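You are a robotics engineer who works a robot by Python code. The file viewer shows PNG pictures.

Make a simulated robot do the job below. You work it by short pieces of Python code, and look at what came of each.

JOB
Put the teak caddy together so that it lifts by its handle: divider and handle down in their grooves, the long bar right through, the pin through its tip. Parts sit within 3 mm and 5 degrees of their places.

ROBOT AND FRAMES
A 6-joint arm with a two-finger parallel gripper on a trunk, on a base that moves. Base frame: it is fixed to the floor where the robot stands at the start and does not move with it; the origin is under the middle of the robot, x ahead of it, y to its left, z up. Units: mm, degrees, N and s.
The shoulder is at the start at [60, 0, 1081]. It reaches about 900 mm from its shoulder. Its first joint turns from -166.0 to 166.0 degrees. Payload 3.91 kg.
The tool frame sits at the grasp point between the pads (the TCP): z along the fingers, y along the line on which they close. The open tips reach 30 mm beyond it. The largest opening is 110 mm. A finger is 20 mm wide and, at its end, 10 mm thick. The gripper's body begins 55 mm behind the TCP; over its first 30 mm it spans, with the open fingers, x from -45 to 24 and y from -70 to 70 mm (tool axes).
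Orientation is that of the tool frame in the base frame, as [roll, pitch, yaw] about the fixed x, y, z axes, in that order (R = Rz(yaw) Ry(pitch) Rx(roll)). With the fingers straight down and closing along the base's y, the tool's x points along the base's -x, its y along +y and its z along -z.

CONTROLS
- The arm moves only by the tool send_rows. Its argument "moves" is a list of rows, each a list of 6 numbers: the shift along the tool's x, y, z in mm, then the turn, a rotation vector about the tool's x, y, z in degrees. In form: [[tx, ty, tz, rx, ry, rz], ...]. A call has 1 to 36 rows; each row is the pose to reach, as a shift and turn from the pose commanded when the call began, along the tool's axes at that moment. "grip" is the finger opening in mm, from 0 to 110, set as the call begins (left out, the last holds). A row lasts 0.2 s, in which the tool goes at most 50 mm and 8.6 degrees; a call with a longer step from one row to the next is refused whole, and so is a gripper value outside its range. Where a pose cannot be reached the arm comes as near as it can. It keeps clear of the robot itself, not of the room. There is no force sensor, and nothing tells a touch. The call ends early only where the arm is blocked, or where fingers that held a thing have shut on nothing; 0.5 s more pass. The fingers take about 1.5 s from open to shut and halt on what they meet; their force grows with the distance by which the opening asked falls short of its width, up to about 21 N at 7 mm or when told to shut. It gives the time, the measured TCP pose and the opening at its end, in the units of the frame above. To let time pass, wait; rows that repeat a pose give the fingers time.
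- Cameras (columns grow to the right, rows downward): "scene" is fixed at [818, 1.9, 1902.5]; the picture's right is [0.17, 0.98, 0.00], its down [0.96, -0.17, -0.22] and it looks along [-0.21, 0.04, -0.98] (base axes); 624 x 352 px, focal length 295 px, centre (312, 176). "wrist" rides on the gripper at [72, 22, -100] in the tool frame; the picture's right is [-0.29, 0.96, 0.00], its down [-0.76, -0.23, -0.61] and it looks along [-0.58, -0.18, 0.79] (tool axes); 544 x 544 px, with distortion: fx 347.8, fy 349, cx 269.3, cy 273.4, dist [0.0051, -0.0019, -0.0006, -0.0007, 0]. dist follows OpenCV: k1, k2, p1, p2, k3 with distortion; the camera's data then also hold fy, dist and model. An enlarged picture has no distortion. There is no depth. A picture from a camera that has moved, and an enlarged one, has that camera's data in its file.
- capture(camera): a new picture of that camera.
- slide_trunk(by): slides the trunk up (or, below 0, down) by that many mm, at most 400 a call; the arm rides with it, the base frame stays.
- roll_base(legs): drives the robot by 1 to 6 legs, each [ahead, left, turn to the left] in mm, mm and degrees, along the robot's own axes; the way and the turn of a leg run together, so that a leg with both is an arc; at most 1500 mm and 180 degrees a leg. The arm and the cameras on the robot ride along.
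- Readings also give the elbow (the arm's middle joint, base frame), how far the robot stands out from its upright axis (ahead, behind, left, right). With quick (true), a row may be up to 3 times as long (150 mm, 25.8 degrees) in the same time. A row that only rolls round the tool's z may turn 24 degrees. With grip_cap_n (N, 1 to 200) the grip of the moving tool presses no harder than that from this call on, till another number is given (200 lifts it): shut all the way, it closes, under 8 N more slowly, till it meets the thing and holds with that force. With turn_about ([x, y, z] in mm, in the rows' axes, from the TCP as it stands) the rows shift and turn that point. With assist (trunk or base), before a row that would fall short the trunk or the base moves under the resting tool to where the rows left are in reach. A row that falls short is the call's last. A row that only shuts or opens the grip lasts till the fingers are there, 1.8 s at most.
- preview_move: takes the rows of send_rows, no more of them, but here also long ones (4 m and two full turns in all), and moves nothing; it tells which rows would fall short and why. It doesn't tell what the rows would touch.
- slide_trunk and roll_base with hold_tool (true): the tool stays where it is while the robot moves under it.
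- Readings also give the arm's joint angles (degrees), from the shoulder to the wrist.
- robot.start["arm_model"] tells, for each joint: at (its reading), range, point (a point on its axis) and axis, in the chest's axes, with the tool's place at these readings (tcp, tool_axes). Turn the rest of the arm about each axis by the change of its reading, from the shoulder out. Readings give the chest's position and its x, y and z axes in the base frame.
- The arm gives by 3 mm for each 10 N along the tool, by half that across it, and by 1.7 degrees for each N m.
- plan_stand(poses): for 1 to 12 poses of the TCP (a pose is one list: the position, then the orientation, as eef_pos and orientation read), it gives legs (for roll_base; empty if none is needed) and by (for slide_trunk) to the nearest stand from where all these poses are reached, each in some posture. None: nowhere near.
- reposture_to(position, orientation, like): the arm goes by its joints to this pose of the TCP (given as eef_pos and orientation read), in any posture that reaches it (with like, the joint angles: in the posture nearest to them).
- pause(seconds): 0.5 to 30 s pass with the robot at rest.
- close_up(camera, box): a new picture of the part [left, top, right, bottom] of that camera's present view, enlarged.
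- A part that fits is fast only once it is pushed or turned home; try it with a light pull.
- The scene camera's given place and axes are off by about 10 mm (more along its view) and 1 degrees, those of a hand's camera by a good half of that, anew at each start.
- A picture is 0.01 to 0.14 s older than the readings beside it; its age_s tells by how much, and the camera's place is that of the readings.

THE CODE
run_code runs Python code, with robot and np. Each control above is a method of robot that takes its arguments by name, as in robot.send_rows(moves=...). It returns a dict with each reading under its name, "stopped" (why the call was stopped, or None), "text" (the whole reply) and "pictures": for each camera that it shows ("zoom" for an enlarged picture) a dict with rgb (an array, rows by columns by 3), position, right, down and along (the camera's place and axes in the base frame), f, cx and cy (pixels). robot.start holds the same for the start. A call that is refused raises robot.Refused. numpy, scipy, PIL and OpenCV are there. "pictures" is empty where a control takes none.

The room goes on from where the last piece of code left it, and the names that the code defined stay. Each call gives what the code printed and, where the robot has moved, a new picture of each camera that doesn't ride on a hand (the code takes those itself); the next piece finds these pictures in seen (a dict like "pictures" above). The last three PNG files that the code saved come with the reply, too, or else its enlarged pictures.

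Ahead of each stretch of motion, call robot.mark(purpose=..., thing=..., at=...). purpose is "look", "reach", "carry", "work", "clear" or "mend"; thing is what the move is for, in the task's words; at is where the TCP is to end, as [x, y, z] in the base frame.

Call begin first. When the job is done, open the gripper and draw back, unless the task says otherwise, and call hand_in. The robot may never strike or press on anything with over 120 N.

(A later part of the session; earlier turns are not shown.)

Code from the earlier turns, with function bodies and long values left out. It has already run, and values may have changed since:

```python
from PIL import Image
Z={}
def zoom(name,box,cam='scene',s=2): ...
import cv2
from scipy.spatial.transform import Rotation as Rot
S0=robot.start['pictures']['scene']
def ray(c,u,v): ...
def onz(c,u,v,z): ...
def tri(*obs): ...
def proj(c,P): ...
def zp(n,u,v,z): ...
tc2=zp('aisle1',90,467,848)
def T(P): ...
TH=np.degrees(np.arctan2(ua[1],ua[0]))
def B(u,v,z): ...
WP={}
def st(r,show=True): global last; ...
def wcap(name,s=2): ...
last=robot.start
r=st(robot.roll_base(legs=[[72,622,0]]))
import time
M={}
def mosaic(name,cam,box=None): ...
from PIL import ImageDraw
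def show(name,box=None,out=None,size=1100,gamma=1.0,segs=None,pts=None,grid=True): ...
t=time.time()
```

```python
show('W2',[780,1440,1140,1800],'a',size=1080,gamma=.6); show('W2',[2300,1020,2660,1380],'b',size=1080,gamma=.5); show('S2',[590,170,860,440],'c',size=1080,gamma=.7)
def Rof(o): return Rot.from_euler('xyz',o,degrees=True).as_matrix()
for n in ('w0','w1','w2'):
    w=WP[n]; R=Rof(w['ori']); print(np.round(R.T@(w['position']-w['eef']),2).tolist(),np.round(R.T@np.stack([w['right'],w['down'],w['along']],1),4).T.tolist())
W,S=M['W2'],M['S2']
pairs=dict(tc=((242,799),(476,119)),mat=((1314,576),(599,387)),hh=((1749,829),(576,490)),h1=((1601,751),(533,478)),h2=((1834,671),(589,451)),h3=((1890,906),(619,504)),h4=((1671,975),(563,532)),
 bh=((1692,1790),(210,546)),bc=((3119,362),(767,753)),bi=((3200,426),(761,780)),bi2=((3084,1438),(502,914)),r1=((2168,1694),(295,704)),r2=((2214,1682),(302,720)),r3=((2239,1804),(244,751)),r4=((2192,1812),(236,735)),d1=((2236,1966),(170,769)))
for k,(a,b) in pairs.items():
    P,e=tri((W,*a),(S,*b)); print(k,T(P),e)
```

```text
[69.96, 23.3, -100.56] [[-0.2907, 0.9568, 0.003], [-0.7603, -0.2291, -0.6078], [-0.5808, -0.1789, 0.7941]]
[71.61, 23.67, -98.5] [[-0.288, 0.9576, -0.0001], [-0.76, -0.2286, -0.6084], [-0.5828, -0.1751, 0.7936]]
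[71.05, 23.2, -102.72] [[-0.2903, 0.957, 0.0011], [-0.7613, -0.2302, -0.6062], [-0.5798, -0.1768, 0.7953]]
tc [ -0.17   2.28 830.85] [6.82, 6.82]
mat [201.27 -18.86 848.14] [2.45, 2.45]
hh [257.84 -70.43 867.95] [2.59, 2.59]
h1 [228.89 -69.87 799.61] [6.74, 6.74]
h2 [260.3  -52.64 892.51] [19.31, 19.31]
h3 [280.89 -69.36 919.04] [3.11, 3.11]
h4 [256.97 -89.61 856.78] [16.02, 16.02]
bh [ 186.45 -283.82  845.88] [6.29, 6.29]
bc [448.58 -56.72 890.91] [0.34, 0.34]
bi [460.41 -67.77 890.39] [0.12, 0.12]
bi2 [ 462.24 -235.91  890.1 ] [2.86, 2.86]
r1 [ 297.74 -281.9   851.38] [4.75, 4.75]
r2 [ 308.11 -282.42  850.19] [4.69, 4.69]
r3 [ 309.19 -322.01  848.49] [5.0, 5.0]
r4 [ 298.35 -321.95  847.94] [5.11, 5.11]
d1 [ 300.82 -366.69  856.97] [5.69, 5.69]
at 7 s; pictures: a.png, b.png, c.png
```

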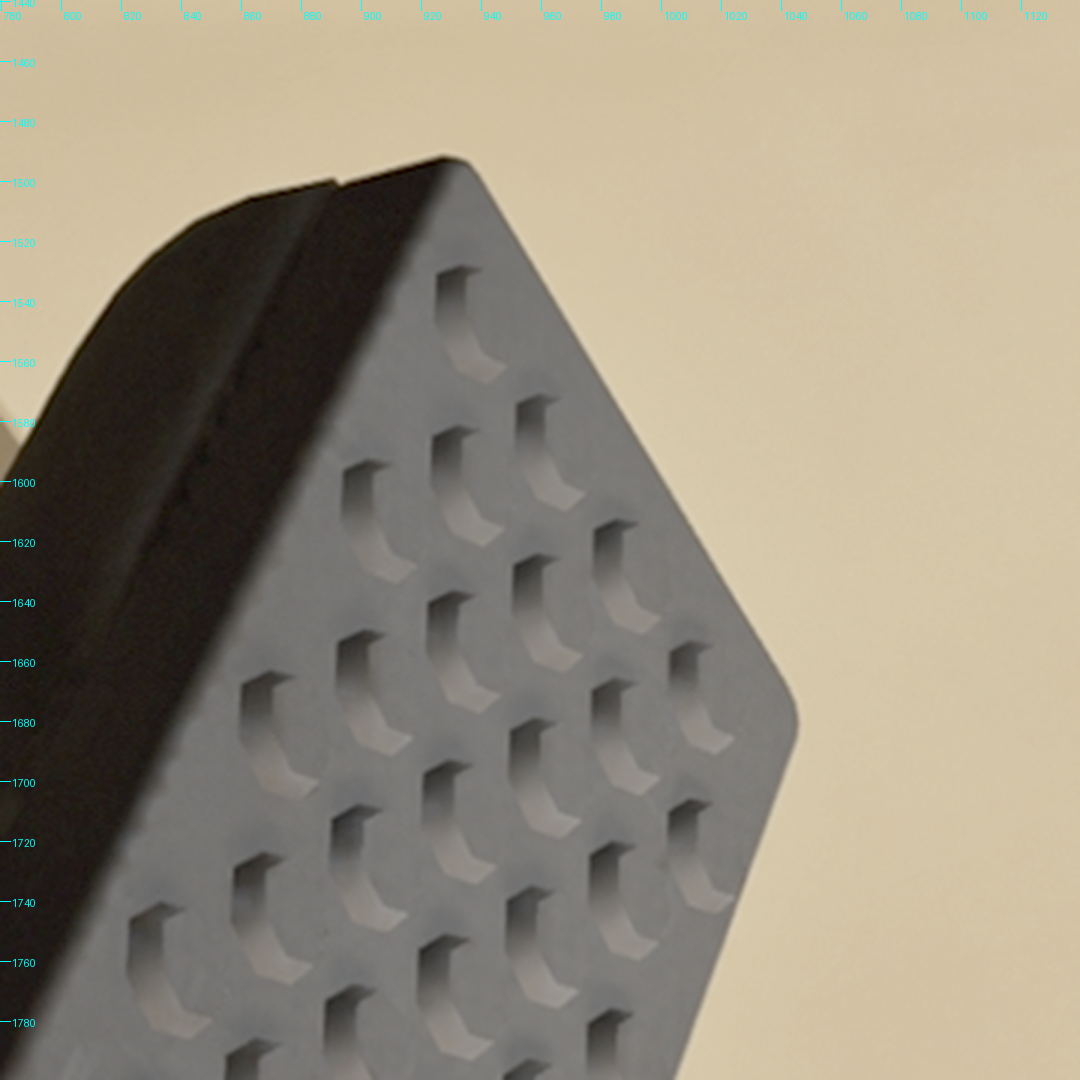

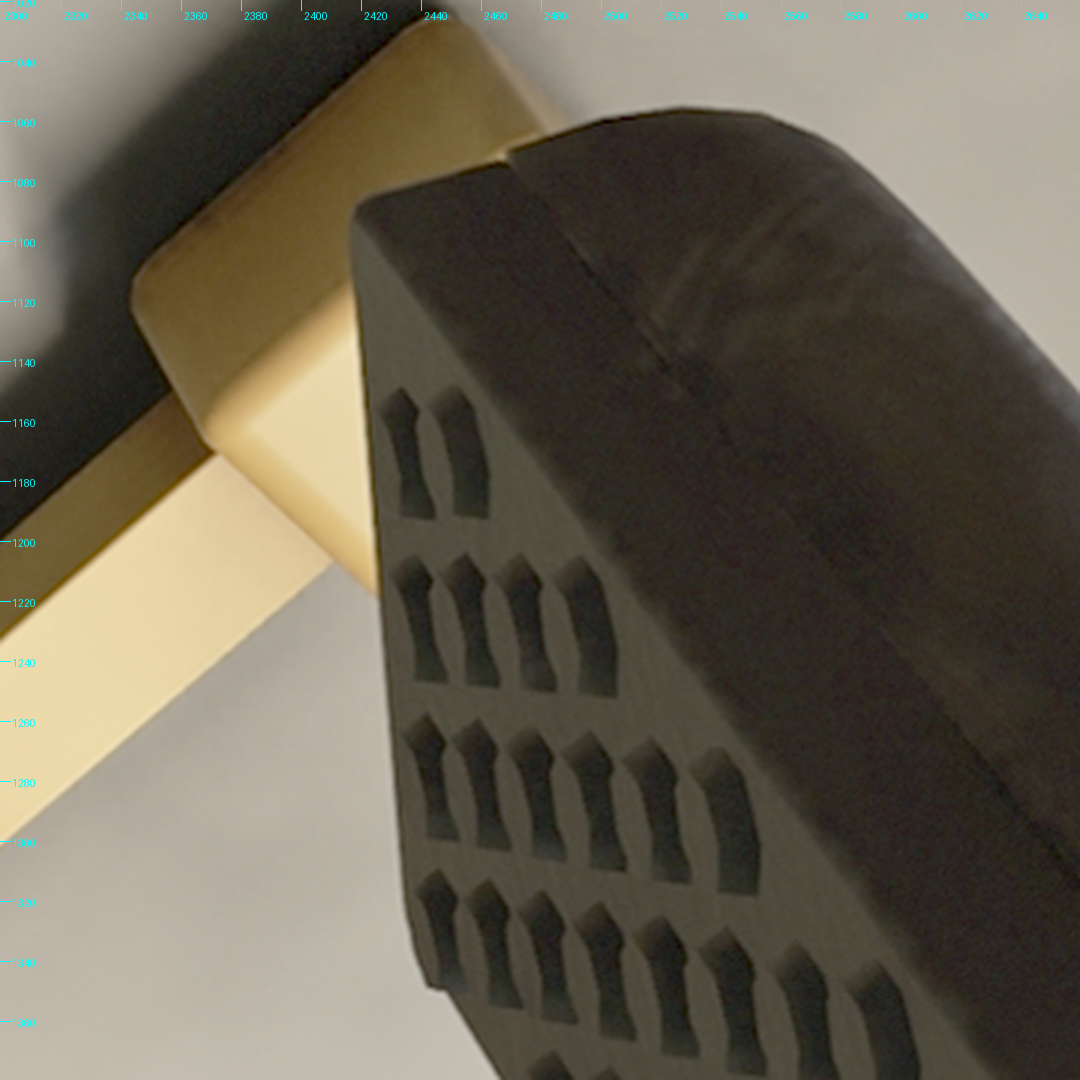

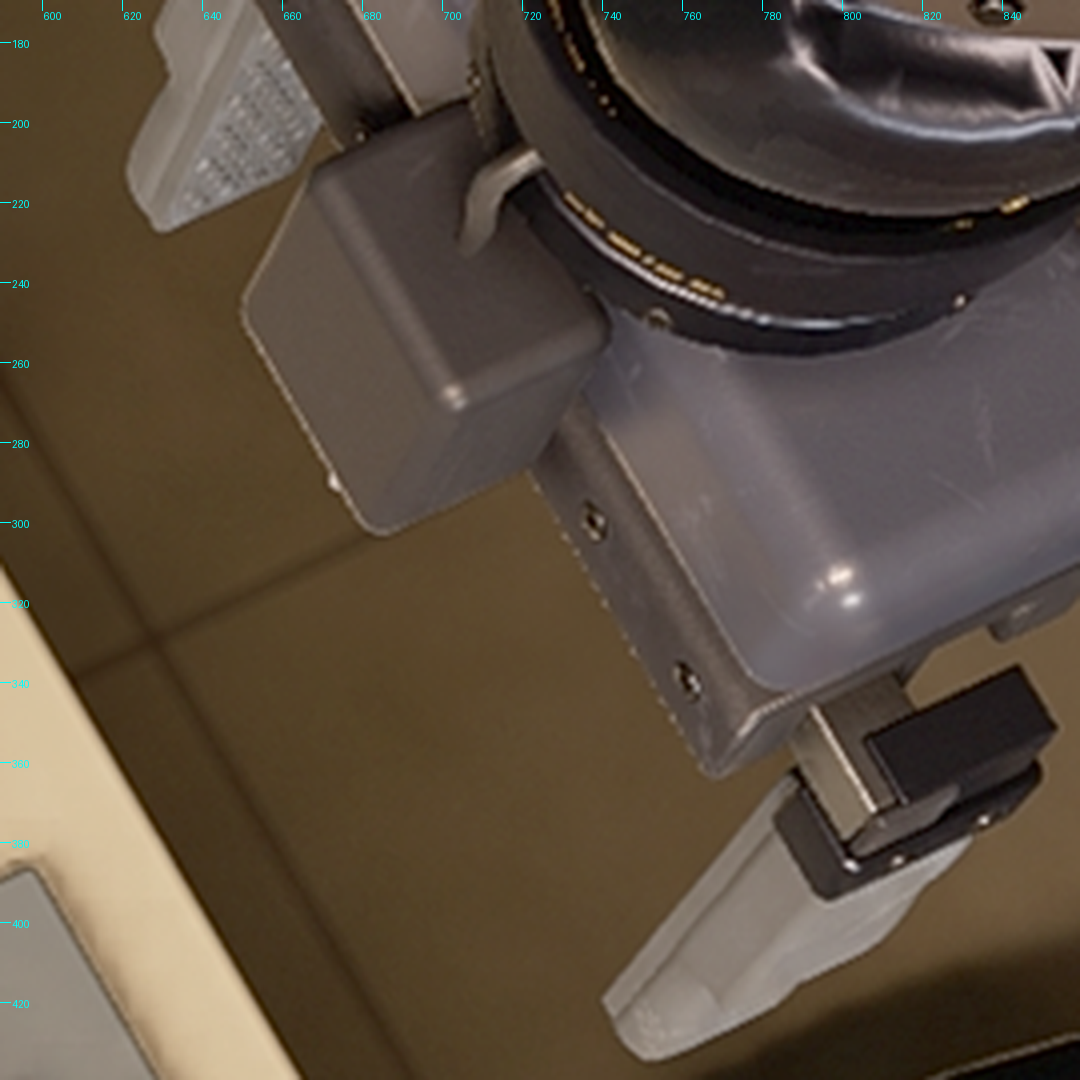

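```python
src = r'''
from scipy.ndimage import map_coordinates, gaussian_filter1d
def H(R=np.eye(3),t=(0,0,0)):
    X=np.eye(4); X[:3,:3]=R; X[:3,3]=t; return X
def rv(r): return cv2.Rodrigues(np.radians(np.array(r,float)))[0]
def H6(p): return H(rv(p[3:6]),p[:3])
def to6(X): return np.r_[X[:3,3],np.degrees(Rot.from_matrix(X[:3,:3]).as_rotvec())]
def Rz(a): return rv([0,0,a])
def inv(X): return H(X[:3,:3].T,-X[:3,:3].T@X[:3,3])
def ap(X,P): return np.asarray(P,float)@X[:3,:3].T+X[:3,3]
def orth(R): U,_,V=np.linalg.svd(R); return U@V
def camH(c): return H(orth(np.stack([c['right'],c['down'],c['along']],1)),c['position'])
def BW(P): b=P['bw']; return H(Rz(b[3]),b[:3])
def down(psi): return Rz(psi)@np.diag([1.,-1,-1])
def desc(X):
    R=X[:3,:3]; psi=np.degrees(np.arctan2(R[1,0],R[0,0]))
    return np.r_[X[:3,3],psi,to6(H(R@down(psi).T))[3:5]]
def toolH(P,k): return POSE[k]['H0']@H6(P['tool'+k])
def viewH(P,n):
    m=M[n]
    if m['cam']=='scene': return SC0@H6(P['scam'])
    return toolH(P,m['pose'])@EXT0@H6(P['ext'])
def setcams():
    for n,m in M.items():
        if 'pose' not in m: continue
        X=viewH(P,n); m['position']=X[:3,3]; m['right'],m['down'],m['along']=X[:3,:3].T
def rect(S,n,u0,u1,v0,v1,z,X=None):
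    c=np.array([[u0,v0,z],[u1,v0,z],[u1,v1,z],[u0,v1,z]],float)
    if X is not None: c=ap(X,c)
    S[n+'.v0']=c[[0,1]];S[n+'.u1']=c[[1,2]];S[n+'.v1']=c[[3,2]];S[n+'.u0']=c[[0,3]]
def occluded(o,Q,boxes):
    occ=np.zeros(len(Q),bool)
    for X,lo,hi in boxes:
        Xi=inv(X); a=ap(Xi,o); d=ap(Xi,Q)-a; d[np.abs(d)<1e-9]=1e-9
        t0=(np.array(lo)+.25-a)/d; t1=(np.array(hi)-.25-a)/d
        tn=np.minimum(t0,t1).max(1); tf=np.maximum(t0,t1).min(1)
        occ|=(tn<tf)&(tn<1)&(tf>0)
    return occ
def detect(n,w=8,only=None,thr=1.2,verbose=False,frac=.5):
    m=M[n]; S,Bx=model(P,m['pose'],True)
    if 'g' not in m: m['g']=cv2.GaussianBlur((255*(m['rgb']/255.)**.7).astype(np.float32),(0,0),.8)
    g=m['g']; Hh,Ww=g.shape[:2]; ob=OBS.setdefault(n,{}); rng=np.random.default_rng(0)
    for k,(a,b) in S.items():
        if only and not k.startswith(only): continue
        ob.pop(k,None)
        if any(k.startswith(s) for s in SKIP.get(n,())+SKIP.get(m['cam'],())): continue
        L=np.linalg.norm(b-a); e=min(1.0/L,.25); t=np.linspace(e,1-e,int(np.clip(L*1.5,14,160))); Q=a+t[:,None]*(b-a)
        Q=Q[(Q-m['position'])@m['along']>15]
        if len(Q)<6: continue
        p=proj(m,Q); d=p[-1]-p[0]
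        if np.linalg.norm(d)<5: continue
        d/=np.linalg.norm(d); nr=np.array([-d[1],d[0]])
        ok=(p[:,0]>w+12)&(p[:,0]<Ww-w-12)&(p[:,1]>w+12)&(p[:,1]<Hh-w-12)&~occluded(m['position'],Q,[x[:3] for x in Bx if not(k.startswith('f') and len(x)>3)])
        if ok.sum()<6: continue
        p=p[ok]; s=(p-p[0])@d
        if s[-1]<5: continue
        off=np.arange(-w-2,w+2.01,.5); G=p[:,None,:]+off[None,:,None]*nr
        pr=np.stack([map_coordinates(g[...,c],[G[...,1],G[...,0]],order=1) for c in range(3)],-1)
        gr=np.linalg.norm(gaussian_filter1d(pr,1.5,axis=1,order=1),axis=2)*2/1.7
        i=gr[:,4:-4].argmax(1)+4; r=np.arange(len(p)); y0,y1,y2=gr[r,i-1],gr[r,i],gr[r,i+1]
        good=(y1>thr)&(y1>=y0)&(y1>=y2); o=off[i]+.25*(y0-y2)/np.minimum(y0-2*y1+y2,-1e-6)
        if good.sum()<6: continue
        sg,og=s[good],o[good]; best=None
        for _ in range(60):
            i1,i2=rng.choice(len(sg),2,replace=False)
            if abs(sg[i1]-sg[i2])<.2*s[-1]: continue
            sl=(og[i2]-og[i1])/(sg[i2]-sg[i1])
            if abs(sl)>.12: continue
            inl=np.abs(og-og[i1]-sl*(sg-sg[i1]))<(.7 if m['cam']=='scene' else 1.0)
            if best is None or inl.sum()>best.sum(): best=inl
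        if best is None or best.sum()<max(6,frac*len(p)): continue
        c=np.polyfit(sg[best],og[best],1); mu,sd=sg[best].mean(),sg[best].std()
        ob[k]=np.array([p[0]+x*d+np.polyval(c,x)*nr for x in(mu-1.2*sd,mu+1.2*sd)])
    if verbose: print(n,len(ob),'edges')
def vres(P,n,S=None,names=False):
    m=M[n]; S=S or model(P,m['pose']); Xi=inv(viewH(P,n)); out=[]; ks=[k for k in OBS.get(n,{}) if k in S]; mm=None
    if ks:
        A=ap(Xi,np.array([S[k] for k in ks])); nn=np.cross(A[:,0],A[:,1]); nn/=np.linalg.norm(nn,axis=1)[:,None]
        o=np.array([OBS[n][k] for k in ks]); d=np.concatenate([(o-[m['cx'],m['cy']])/m['f'],np.ones((len(ks),2,1))],2); d/=np.linalg.norm(d,axis=2)[...,None]
        e=A[:,1]-A[:,0]; e/=np.linalg.norm(e,axis=1)[:,None]
        dist=np.linalg.norm(np.cross(A[:,0],e),axis=1)[:,None]/np.linalg.norm(np.cross(d,e[:,None]),axis=2)
        mm=np.einsum('ij,ikj->ik',nn,d)*dist
        sc=(P['mat'][3]-P['mat'][2])/390
        out.append((mm/np.array([1 if k.startswith('f') else sc for k in ks])[:,None]).ravel()/(.22 if m['cam']=='scene' else .15))
    pk=PTS.get(n,[]); pm=None
    if pk:
        A=ap(Xi,np.array([S[k][i] for k,i,_,_ in pk])); o=(np.array([x[2] for x in pk])-[m['cx'],m['cy']])/m['f']
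        pm=A[:,:2]-o*A[:,2:]; out.append((pm/np.array([x[3] for x in pk])[:,None]).ravel())
    if names: return dict(zip(ks,mm if mm is not None else [])),dict(zip([x[:2] for x in pk],pm if pm is not None else []))
    return np.concatenate(out) if out else np.zeros(0)
def pres(P,k):
    out=[]; S=model(P,k)
    for n,m in M.items():
        if m.get('pose')==k: out.append(vres(P,n,S))
    X=BW(P)@toolH(P,k); q=POSE[k]; sg=np.array([1,1,1,.12,.12,.12])
    out.append(to6(inv(q['eef'])@X)/sg)
    if 'cam' in q: out.append(to6(inv(q['cam'])@X@EXT0)/sg)
    return np.concatenate(out)
def gres(P,keys):
    return np.concatenate([(P[k]-PRI[k][0])/PRI[k][1] for k in keys if k in PRI]+[extra(P)])
def solve(keys=None,poses=None,it=8,quiet=False):
    poses=poses or list(POSE); keys=keys or [k for k in P if not k.startswith('tool') or k[4:] in poses]
    for _ in range(it):
        blocks=[pres(P,k) for k in poses]+[gres(P,keys)]; r=np.concatenate(blocks); ix=np.cumsum([0]+[len(b) for b in blocks]); cols=[]
        for k in keys:
            own=OWN.get(k) or ([k[4:]] if k.startswith('tool') else poses)
            for i in range(len(P[k])):
                old=P[k][i]; P[k][i]+=1e-3; c=np.zeros(len(r))
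                for j,q in enumerate(poses):
                    if q in own: c[ix[j]:ix[j+1]]=(pres(P,q)-blocks[j])/1e-3
                c[ix[-2]:]=(gres(P,keys)-blocks[-1])/1e-3; P[k][i]=old; cols.append(c)
        J=np.array(cols).T; dx=np.zeros(J.shape[1])
        for q in range(12):
            rr=r+J@dx; w=1/(1+(rr/2.5)**2) if q>2 else (1/np.sqrt(1+(rr/2)**2) if q else np.ones(len(r))); w[ix[-2]:]=1
            A=J.T@(J*w[:,None])+1e-6*np.eye(J.shape[1]); dx=-np.linalg.solve(A,J.T@(w*r))
        j=0; sd=np.sqrt(np.diag(np.linalg.inv(A)))
        for k in keys: n=len(P[k]); P[k]+=dx[j:j+n]; SD[k]=sd[j:j+n]; j+=n
        if np.abs(dx).max()<.02: break
    setcams()
    if not quiet: print('solve n',len(r),'median|r|',np.median(np.abs(rr)).round(2),'rms',np.sqrt(np.mean(rr**2)).round(2))
def par(k,v,s): P[k]=np.array(v,float); PRI[k]=(P[k].copy(),np.ones(len(v))*np.array(s,float))
def report(n,lim=.45):
    a,b=vres(P,n,names=True); print(n,len(a),'edges; bad:',{k:np.round(v,2).tolist() for k,v in a.items() if np.abs(v).max()>lim},{k:np.round(v,2).tolist() for k,v in b.items() if np.abs(v).max()>lim})
def over(n,box=None,out=None,only=None,**kw):
    m=M[n]; S,Bx=model(P,m['pose'],True); sg=[]
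    for k,(a,b) in S.items():
        if only and not k.startswith(only): continue
        Q=a+np.linspace(0,1,21)[:,None]*(b-a); oc=occluded(m['position'],(Q[1:]+Q[:-1])/2,[x[:3] for x in Bx if not(k.startswith('f') and len(x)>3)])
        for i in range(20):
            if not oc[i]: sg.append((Q[i],Q[i+1],(0,255,0) if k in OBS.get(n,{}) else (60,120,255)))
    return show(n,box,out,segs=sg,**kw)
def pp(*ks):
    for k in ks: print(k,P[k],'+-',SD.get(k))
def around(n,Q,r):
    c=proj(M[n],np.array(Q,float))[0]; return [c[0]-r,c[1]-r,c[0]+r,c[1]+r]
'''
exec(src)
P={};PRI={};SD={};OBS={};PTS={};SKIP={};POSE={};OWN={}
Rs=[Rof(WP[n]['ori']).T@camH(WP[n])[:3,:3] for n in('w0','w1','w2')]
EXT0=H(orth(sum(Rs)),[72,22,-100])
par('bw',[tc2[0],tc2[1],0,TH],[100,100,100,10]); par('ext',[0]*6,[5,5,5,.6,.6,.6]); par('scam',[0]*6,[30,30,30,3,3,3])
SC0=inv(BW(P))@camH(S0)
def addpose(k,r,views=(),cam=None,state=None):
    E=H(Rof(r['orientation']),r['eef_pos']); POSE[k]=dict(eef=E,H0=inv(BW(P))@E,opening=r['opening'],joints=r['joint angles'],state=dict(state or STATE)); P['tool'+k]=np.zeros(6)
    for n in views:
        M[n]['pose']=k
        if M[n]['cam']=='wrist': POSE[k]['cam']=camH(M[n]['raw'])
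    setcams()
STATE=dict(div='div0',han='han0',bar='bar0',box='box0')
# first guess of fixtures from the scene mosaic
def sT(u,v,z): return T(onz({**M['S2'],**M['S2']['raw']},u,v,z))
for n,z,cs in [('mat',850,[(599,387),(34,663),(467,1542),(1071,1199)]),('hold',870,[(533,478),(589,451),(619,504),(563,532)]),('r1',857,[(295,704),(302,720),(244,751),(236,735)]),('r2',857,[(321,901),(380,871),(388,888),(329,919)]),
 ('ds1',860,[(152,816),(171,855)]),('ds2',860,[(202,794),(220,830)]),('ds3',860,[(240,992),(258,1032)]),('ds4',860,[(289,967),(308,1005)]),('hs1',865,[(367,1174),(389,1216)]),('hs3',865,[(463,1368),(485,1410)]),('st1',860,[(490,1008),(556,1134),(505,1001)]),
 ('div',876,[(153,777),(170,769),(308,1044),(290,1053)]),('han_sh',920,[(372,1138),(394,1127),(550,1433),(528,1447)]),('han_top',990,[(424,1221),(445,1210),(541,1404),(519,1414)])]:
    print(n,[sT(*c,z)[:2].round(1).tolist() for c in cs])
```

```text
mat [[199.2, -19.7], [198.5, -412.7], [750.1, -411.7], [747.9, -19.7]]
hold [[237.1, -91.3], [237.5, -52.4], [275.3, -52.7], [275.4, -91.6]]
r1 [[294.0, -283.6], [304.5, -284.3], [305.5, -323.7], [294.7, -323.6]]
r2 [[405.2, -323.5], [405.4, -284.5], [416.3, -285.0], [416.6, -324.2]]
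ds1 [[315.9, -389.8], [341.6, -390.0]]
ds2 [[317.6, -357.7], [341.5, -357.7]]
ds3 [[430.5, -389.4], [455.3, -390.4]]
ds4 [[430.7, -357.7], [454.8, -357.8]]
hs1 [[552.7, -370.9], [578.3, -370.4]]
hs3 [[667.4, -371.4], [691.9, -370.9]]
st1 [[503.9, -264.9], [582.5, -265.0], [504.4, -255.3]]
div [[297.8, -379.2], [298.1, -368.3], [474.1, -368.1], [473.9, -379.4]]
han_sh [[532.4, -360.8], [532.7, -347.6], [704.4, -347.1], [705.1, -360.5]]
han_top [[573.4, -358.1], [573.6, -346.5], [673.3, -347.5], [672.4, -359.1]]
at 7 s; pictures: none, as the robot has not moved
```

```python
par('mat',[199,749,-412,-20,850],[.01,20,20,.01,.01])
par('hold',[237.3,275.3,-91.4,-52.5,870],10); par('r1',[294.3,305,-323.6,-284,857],10); par('r2',[405.3,416.4,-324,-284.7,857],10)
par('ds1',[316.5,341.5,-390,-380,860],5); par('ds2',[316.5,341.5,-367.5,-357.7,860],5); par('ds3',[430.5,455,-390,-380,860],5); par('ds4',[430.5,455,-367.5,-357.7,860],5)
par('st1',[504,582.5,-265,-255.3,860],5)
par('tab',[0,0,844],10)
par('box0',[543,-155.3,850,0,0,0],[10,10,.01,.01,.01,2]); par('boxd',[95.5,95.5,12.3,49,6.3,7.5,7.3,7.3],[5,5,2,10,1,1,1,1]) # Lu,Lv,wall,h,half groove(u walls),half groove(v walls),web u,web v
par('hole',[24,37],5)
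par('div0',[386,-373.7,850,0,0,0],[10,10,.01,.3,.01,2]); par('divd',[88,5.5,24,7.5,12],[5,1,5,1,3]) # half len, half thick, h, half notch, notch floor
par('han0',[618.5,-354,850,0,0,0],[10,10,.01,.3,.01,2]); par('hand',[88,6.5,60,140,50,60],[5,1,20,30,10,10]) # half len, half thick, shoulder h, top h, half top, half neck
par('bar0',[354,-174,862,0,0,-146.7],[10,10,10,10,10,10]); par('bard',[220,5.2,5.2,206,24,12,12],[10,2,2,10,5,3,3]) # x from head face to tip; len, half w, half h, hole, head len, half w, half h
par('fin',[10,30,0,10],[.5,.1,.15,1])  # half width, tip z, pad offset, half width 40 up
def objH(P,k,name):
    s=POSE[k]['state'][name]; X=H6(P[s])
    return toolH(P,k)@H(np.diag([1.,-1,-1]))@X if s.startswith('in') else X
def model(P,k,boxes=False):
    S={};Bx=[]; I=np.eye(4)
    for n in('mat','hold','r1','r2','ds1','ds2','ds3','ds4','st1'):
        p=P[n]; rect(S,n,*p); Bx.append((I,[p[0],p[2],840],[p[1],p[3],p[4]]))
    for e in('ds1.v1','ds3.v1','ds2.v0','ds4.v0','st1.v1'): S.pop(e)
    t=P['tab']; S['tab.u0']=np.array([[t[0],t[1],t[2]],[t[0],-500,t[2]]]); S['tab.v1']=np.array([[t[0],t[1],t[2]],[900,t[1],t[2]]])
    X=objH(P,k,'box'); Lu,Lv,w,h,gu,gv,wu,wv=P['boxd']; h0,h1=P['hole']; E={}
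    for s,sn in((-1,'0'),(1,'1')):
        for q,qn in((-1,'a'),(1,'b')):
            E['box.ou'+sn+qn]=[[s*Lu,q*Lv,h],[s*Lu,q*gu,h]]; E['box.ov'+sn+qn]=[[q*Lu,s*Lv,h],[q*gv,s*Lv,h]]
            E['box.iu'+sn+qn]=[[s*(Lu-w),q*(Lv-w),h],[s*(Lu-w),q*gu,h]]; E['box.iv'+sn+qn]=[[q*(Lu-w),s*(Lv-w),h],[q*gv,s*(Lv-w),h]]
            E['box.gu'+sn+qn]=[[s*(Lu-w),q*gu,h],[s*(Lu-wu),q*gu,h]]; E['box.gv'+sn+qn]=[[q*gv,s*(Lv-w),h],[q*gv,s*(Lv-wv),h]]
            Bx.append((X,np.minimum([s*Lu,q*Lv,0],[s*(Lu-w),q*gu,h]),np.maximum([s*Lu,q*Lv,0],[s*(Lu-w),q*gu,h])))
            Bx.append((X,np.minimum([q*Lu,s*Lv,0],[q*gv,s*(Lv-w),h]),np.maximum([q*Lu,s*Lv,0],[q*gv,s*(Lv-w),h])))
        E['box.bu'+sn]=[[s*(Lu-wu),-gu,h],[s*(Lu-wu),gu,h]]; E['box.bv'+sn]=[[-gv,s*(Lv-wv),h],[gv,s*(Lv-wv),h]]
        E['hole.lo'+sn]=[[s*Lu,-gu,h0],[s*Lu,gu,h0]]; E['hole.hi'+sn]=[[s*Lu,-gu,h1],[s*Lu,gu,h1]]
        a,b=sorted([s*Lu,s*(Lu-wu)]); Bx+=[(X,[a,-gu-1,0],[b,gu+1,h0]),(X,[a,-gu-1,h1],[b,gu+1,h])]
        a,b=sorted([s*Lv,s*(Lv-wv)]); Bx.append((X,[-gv-1,a,0],[gv+1,b,h]))
    def put(X,E):
        for n,v in zip(E,ap(X,np.array(list(E.values()),float))): S[n]=v
    put(X,E)
    X=objH(P,k,'div'); L,t,h,n,nf=P['divd']; E={}
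    for s,sn in((-1,'0'),(1,'1')):
        E['div.e'+sn]=[[s*L,-t,h],[s*L,t,h]]; E['div.n'+sn]=[[s*n,-t,h],[s*n,t,h]]; E['div.f'+sn]=[[-n,s*t,nf],[n,s*t,nf]]
        for q,qn in((-1,'a'),(1,'b')): E['div.s'+sn+qn]=[[s*L,q*t,h],[s*n,q*t,h]]
    put(X,E); Bx+=[(X,[-L,-t,0],[-n,t,h]),(X,[n,-t,0],[L,t,h]),(X,[-n-1,-t,0],[n+1,t,nf])]
    handle_model(P,k,put,Bx)
    X=objH(P,k,'bar'); L,a,b,ho,hl,ha,hb=P['bard']
    put(X,{'bar.t0':[[2,-a,b],[L-8,-a,b]],'bar.t1':[[2,a,b],[L-8,a,b]],'bar.b0':[[2,-a,-b],[L-8,-a,-b]],'bar.b1':[[2,a,-b],[L-8,a,-b]],'xbar.hole':[[ho,0,b],[ho,0,-b]]})
    Bx+=[(X,[0,-a,-b],[L,a,b]),(X,[-hl,-ha,-hb],[0,ha,hb])]
    X=toolH(P,k); fw,fz,fo,fw2=P['fin']; y=POSE[k]['opening']/2+fo+(P['op'+k][0] if 'op'+k in P else 0); E={}; yc=P['op'+k][1] if 'op'+k in P else 0
    for s,sn in((-1,'0'),(1,'1')):
        Y=s*y+yc
        E['f.t'+sn]=[[fw,Y,fz],[-fw,Y,fz]]; E['f.n'+sn]=[[fw,Y,fz],[fw2,Y,fz-40]]; E['f.f'+sn]=[[-fw,Y,fz],[-fw2,Y,fz-40]]
        a,b=sorted([s*(y-1.5),s*(y+13)]); Bx.append((X,[-12,a,0],[12,b,31.5],1)); a,b=sorted([s*(y-1.5),s*(y+22)]); Bx.append((X,[-14,a,-60],[14,b,12],1))
    put(X,E); Bx+=[(X,[-26,-85,-85],[27,85,-52],1),(X,[-46,-22,-115],[0,22,-68],1),(X,[-36,-55,-135],[36,55,-85],1),(X,[-55,-55,-260],[55,55,-135],1)]
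    return (S,Bx) if boxes else S
def handle_model(P,k,put,Bx):
    X=objH(P,k,'han'); L,t,hs,ht,lt,ln=P['hand']
    Bx+=[(X,[-L,-t,0],[L,t,hs]),(X,[-ln,-t,0],[ln,t,ht])]
def extra(P):
    z=[P[n][4] for n in('ds1','ds2','ds3','ds4')]
    return np.r_[np.diff(z)/.05,(P['r1'][4]-P['r2'][4])/.05]
addpose('2',last,['W2','S2'])
keymap=dict(tc=('tab.u0',0),mat=('mat.v1',0),bh=('xbar.hole',0),bc=('box.ou0b',0),bi=('box.iu0b',0),bi2=('box.iu0a',0),r1=('r1.v1',0),r2=('r1.v1',1),r3=('r1.v0',1),r4=('r1.v0',0),d1=('div.e0',1))
PTS['W2']=[(*keymap[k],pairs[k][0],.5) for k in keymap]+[('hold.v1',0,(1601,751),.5),('hold.v1',1,(1834,671),.5),('hold.v0',1,(1890,906),.5),('hold.v0',0,(1671,975),.5),
  ('f.t0',0,(932.2,1488.5),.15),('f.t0',1,(1048.2,1677.2),.15),('f.t1',0,(2415.8,1087.2),.15),('f.t1',1,(2435.8,1334.5),.3)]
PTS['S2']=[(*keymap[k],pairs[k][1],.8) for k in keymap]+[('hold.v1',0,(589,451),.8),('hold.v1',1,(619,504),.8),('hold.v0',1,(563,532),.8),('hold.v0',0,(533,478),.8),('mat.v0',0,(34,663),.8),('mat.v0',1,(467,1542),.8),('mat.v1',1,(1071,1199),.8),
  ('f.t0',1,(590+160/4-.5,170+236/4-.5),.5),('f.t1',1,(590+601/4-.5,170+1000/4-.5),.5)]
solve(); pp('ext','scam','bw','tool2','mat','hold','boxd','box0','divd','fin','tab'); report('W2'); report('S2')
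over('W2',size=1640,gamma=.7); over('S2',size=1572,gamma=.8)
```

```text
solve n 214 median|r| 0.08 rms 0.31
ext [-1.82 -1.77 -6.34 -0.03 -0.38 -0.09] +- [0.85 0.74 0.5  0.27 0.27 0.11]
scam [-14.11   1.78   2.98   0.07   0.72  -0.05] +- [4.76 4.76 7.2  0.26 0.26 0.08]
bw [267.13 240.84 -15.31  17.99] +- [1.54 1.5  3.   0.21]
tool2 [ -7.14   1.65 -16.73  -0.01   0.06   1.14] +- [1.13 1.32 2.9  0.08 0.08 0.19]
mat [ 199.    748.8  -412.93  -20.    850.  ] +- [0.01 3.58 2.47 0.01 0.01]
hold [237.78 276.31 -93.25 -54.58 873.64] +- [0.68 0.8  0.66 0.54 1.74]
boxd [95.34 95.22 11.36 54.45  6.3   7.5   7.3   7.3 ] +- [4.48 0.69 0.46 2.   1.   1.   1.   1.  ]
box0 [ 543.63 -157.44  850.     -0.      0.      0.  ] +- [4.66 1.14 0.01 0.01 0.01 0.23]
divd [88.16  5.49 21.78  7.5  12.  ] +- [4.48 1.   2.1  1.   3.  ]
fin [ 9.64 30.   -0.02 10.  ] +- [0.11 0.1  0.15 1.  ]
tab [ -3.04   3.77 837.86] +- [1.9  0.73 2.77]
W2 0 edges; bad: {} {('r1.v0', 0): [0.24, 0.5]}
S2 0 edges; bad: {} {('box.iu0a', 0): [0.1, 0.46], ('r1.v1', 0): [-0.74, 0.64], ('r1.v0', 1): [0.17, -0.8], ('r1.v0', 0): [0.13, -0.64], ('hold.v1', 0): [-0.46, -0.31]}
at 7 s; pictures: W2.png, S2.png
```

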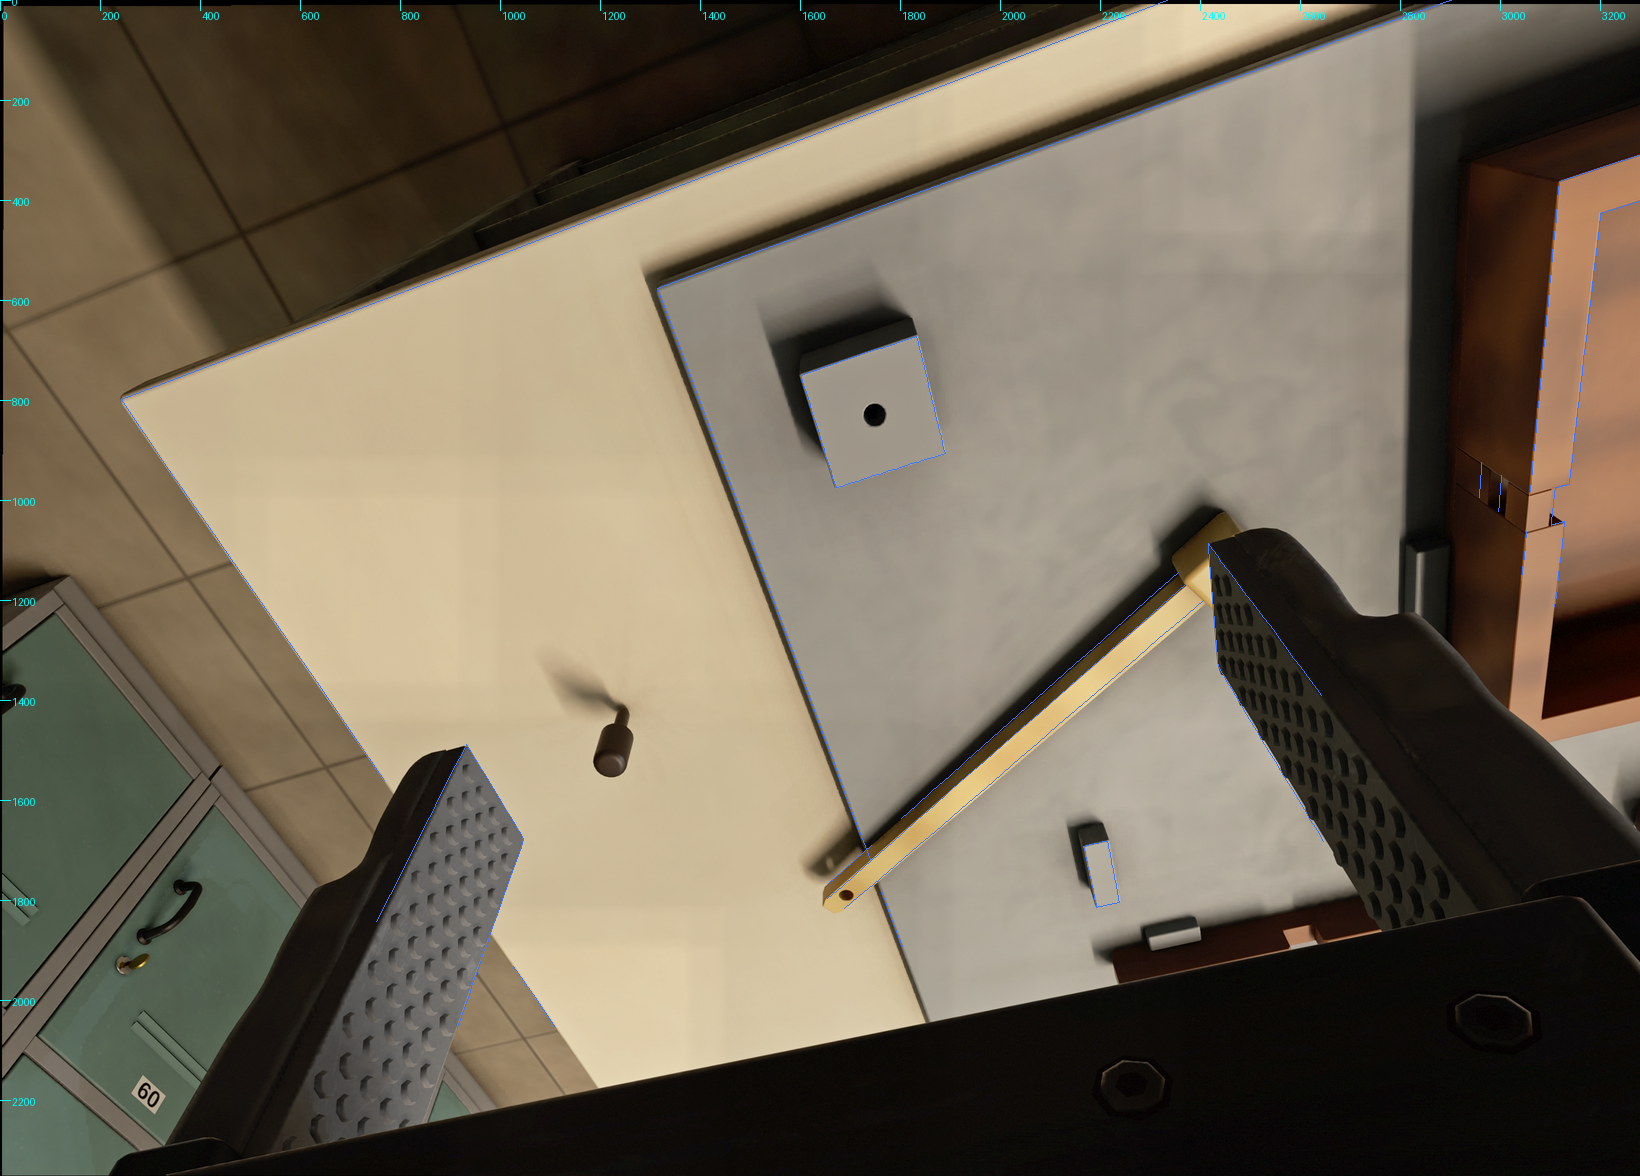

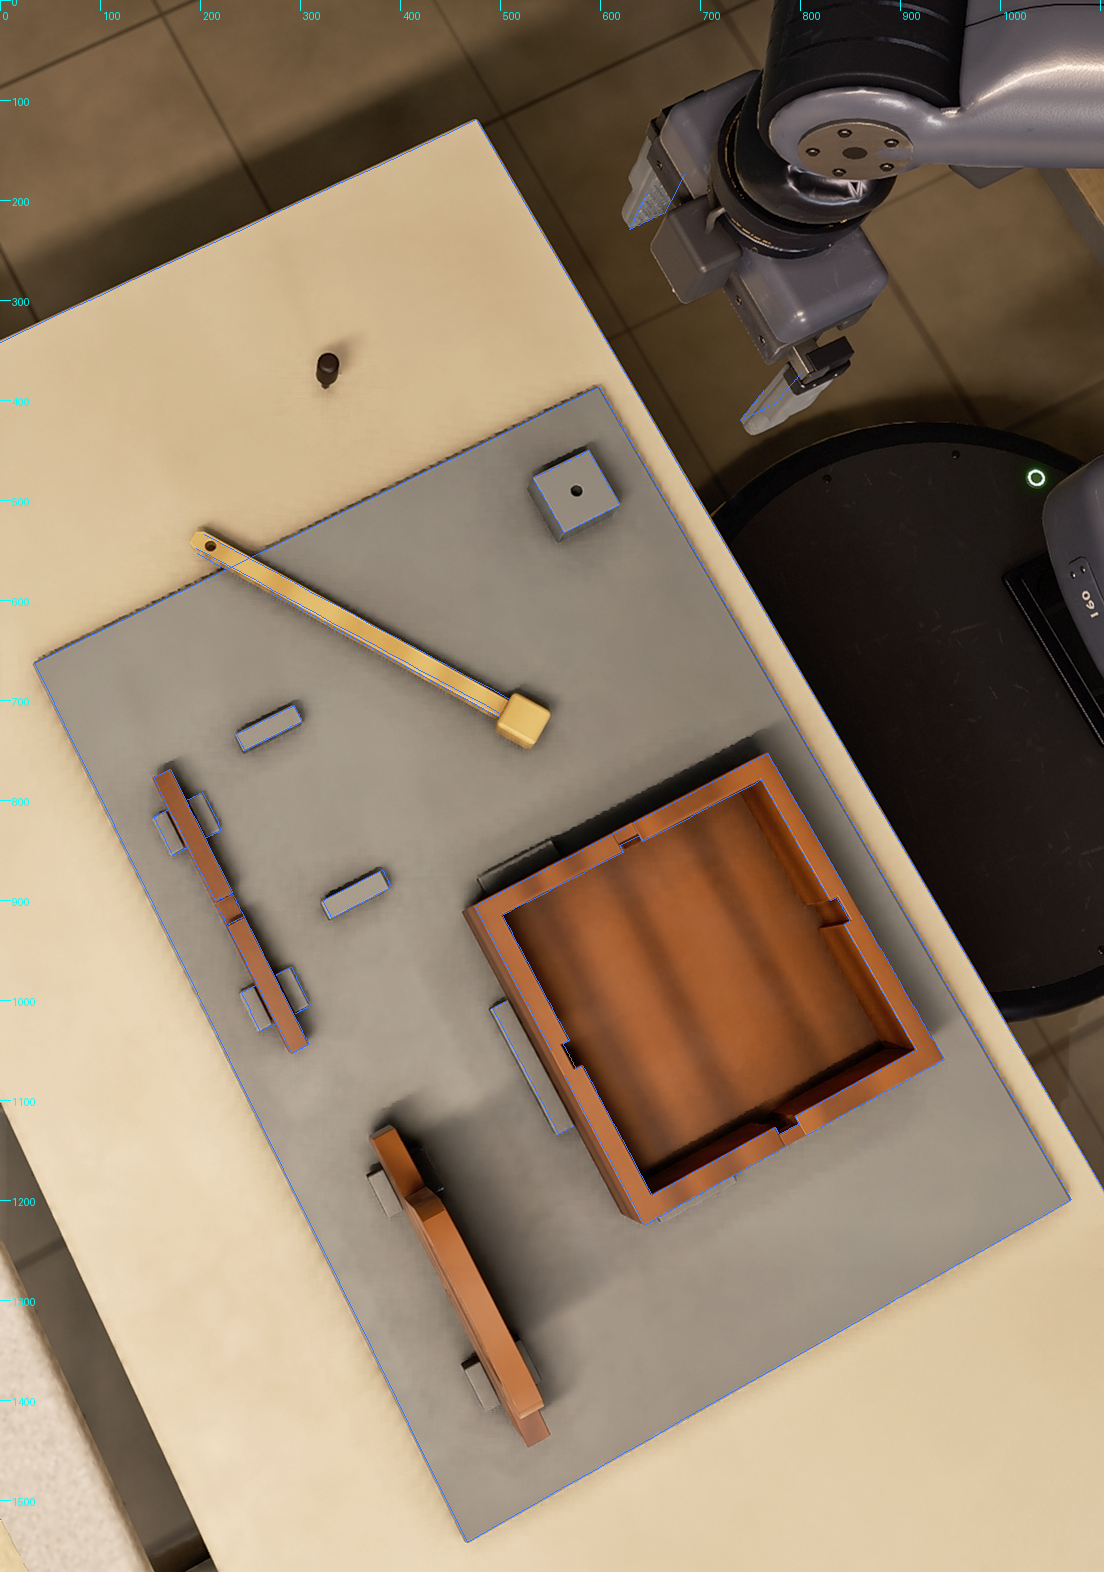

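```python
def z2m(zn,n,x,y): z=Z[zn]; m=M[n]; return ((x/2-z['cx'])/z['f']*m['f']+m['cx'],(y/2-z['cy'])/z['f']*m['f']+m['cy'])
PTS['W2']+=[('hole.lo0',1,z2m('w2_hole','W2',486,428),.3),('hole.lo0',0,z2m('w2_hole','W2',475,566),.3),('hole.hi0',1,z2m('w2_hole','W2',557,474),.3),('hole.hi0',0,z2m('w2_hole','W2',543,615),.3)]
SKIP['scene']=('f.','hole','bar.b','div.f','mat.u0','tab'); SKIP['wrist']=('tab','f.f1')
PRI['divd']=(PRI['divd'][0],np.array([5,1,10,2,5.]))
detect('S2',3,verbose=True); solve(); detect('S2',2,verbose=True); detect('W2',7,verbose=True); solve()
for n in('W2','S2'): PTS[n]=[x for x in PTS[n] if x[0].startswith(('f.','xbar','hole','tab','mat.v1'))]
detect('S2',2,verbose=True); detect('W2',4,verbose=True); solve()
pp(*P); report('W2',.3); report('S2')
over('W2',[2750,250,3280,1550],'a',size=1300,gamma=.7); over('S2',[440,720,960,1240],'b',size=1560,gamma=.8)
```

```text
S2 60 edges
solve n 342 median|r| 0.17 rms 0.5
S2 67 edges
W2 29 edges
solve n 414 median|r| 0.22 rms 0.55
S2 66 edges
W2 29 edges
solve n 360 median|r| 0.2 rms 0.5
bw [266.86 240.24 -16.31  18.05] +- [0.98 1.07 1.68 0.15]
ext [-2.17 -1.91 -6.34 -0.08 -0.26 -0.04] +- [0.45 0.35 0.41 0.12 0.15 0.07]
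scam [-15.43   0.56   2.3   -0.02   0.85  -0.06] +- [2.1  2.26 3.82 0.12 0.12 0.04]
mat [ 199.    750.86 -413.85  -20.    850.  ] +- [0.01 1.87 1.29 0.01 0.01]
hold [238.27 277.54 -93.19 -53.99 876.12] +- [0.27 0.35 0.27 0.18 0.6 ]
r1 [ 295.52  307.02 -324.75 -285.82  864.97] +- [0.37 0.4  0.96 0.84 0.67]
r2 [ 405.93  417.38 -324.75 -285.93  864.97] +- [0.7  0.73 0.97 0.85 0.67]
ds1 [ 317.66  341.64 -390.6  -380.    859.93] +- [0.52 0.55 1.19 5.   2.48]
ds2 [ 317.69  341.76 -367.5  -358.    859.93] +- [0.52 0.54 5.   1.08 2.48]
ds3 [ 430.88  454.95 -390.85 -380.    859.93] +- [0.77 0.85 1.2  5.   2.48]
ds4 [ 430.88  455.13 -367.5  -358.01  859.93] +- [0.77 0.85 5.   1.09 2.48]
st1 [ 504.78  583.28 -265.49 -255.3   860.08] +- [1.05 1.42 1.02 5.   4.91]
tab [ -1.23   3.86 839.71] +- [1.34 0.45 1.97]
box0 [ 543.84 -157.49  850.      0.      0.      0.01] +- [1.12 0.45 0.01 0.01 0.01 0.04]
boxd [95.45 95.44 11.46 56.73  6.43  7.32  6.7   6.69] +- [0.32 0.3  0.07 0.72 0.06 0.11 0.1  0.13]
hole [32.4  43.79] +- [0.74 0.74]
div0 [ 386.38 -374.52  850.     -0.      0.     -0.  ] +- [0.86 1.15 0.01 0.3  0.01 0.09]
divd [87.86  5.87 25.42  8.03 12.  ] +- [0.91 0.1  9.81 0.14 5.  ]
han0 [ 618.5 -354.   850.     0.     0.     0. ] +- [10.   10.    0.01  0.3   0.01  2.  ]
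hand [ 88.    6.5  60.  140.   50.   60. ] +- [ 5.    1.   20.   29.99 10.   10.  ]
bar0 [ 356.41 -174.31  862.98    1.37    3.94 -147.1 ] +- [5.95 3.9  0.71 0.64 2.07 0.1 ]
bard [220.     5.94   4.43 204.11  24.    12.    12.  ] +- [10.    0.09  0.21  7.08  5.    3.    3.  ]
fin [ 9.63 30.   -0.07  9.57] +- [0.09 0.1  0.14 0.18]
tool2 [ -6.93   2.05 -17.72  -0.02   0.06   1.2 ] +- [0.46 0.62 1.48 0.08 0.08 0.12]
W2 29 edges; bad: {} {('mat.v1', 0): [-0.63, -0.05], ('hole.lo0', 1): [-0.18, -0.39]}
S2 66 edges; bad: {'div.e0': [-0.61, -0.09]} {('mat.v1', 0): [-1.45, -0.5], ('mat.v1', 1): [-0.72, 1.12]}
at 7 s; pictures: a.png, b.png
```

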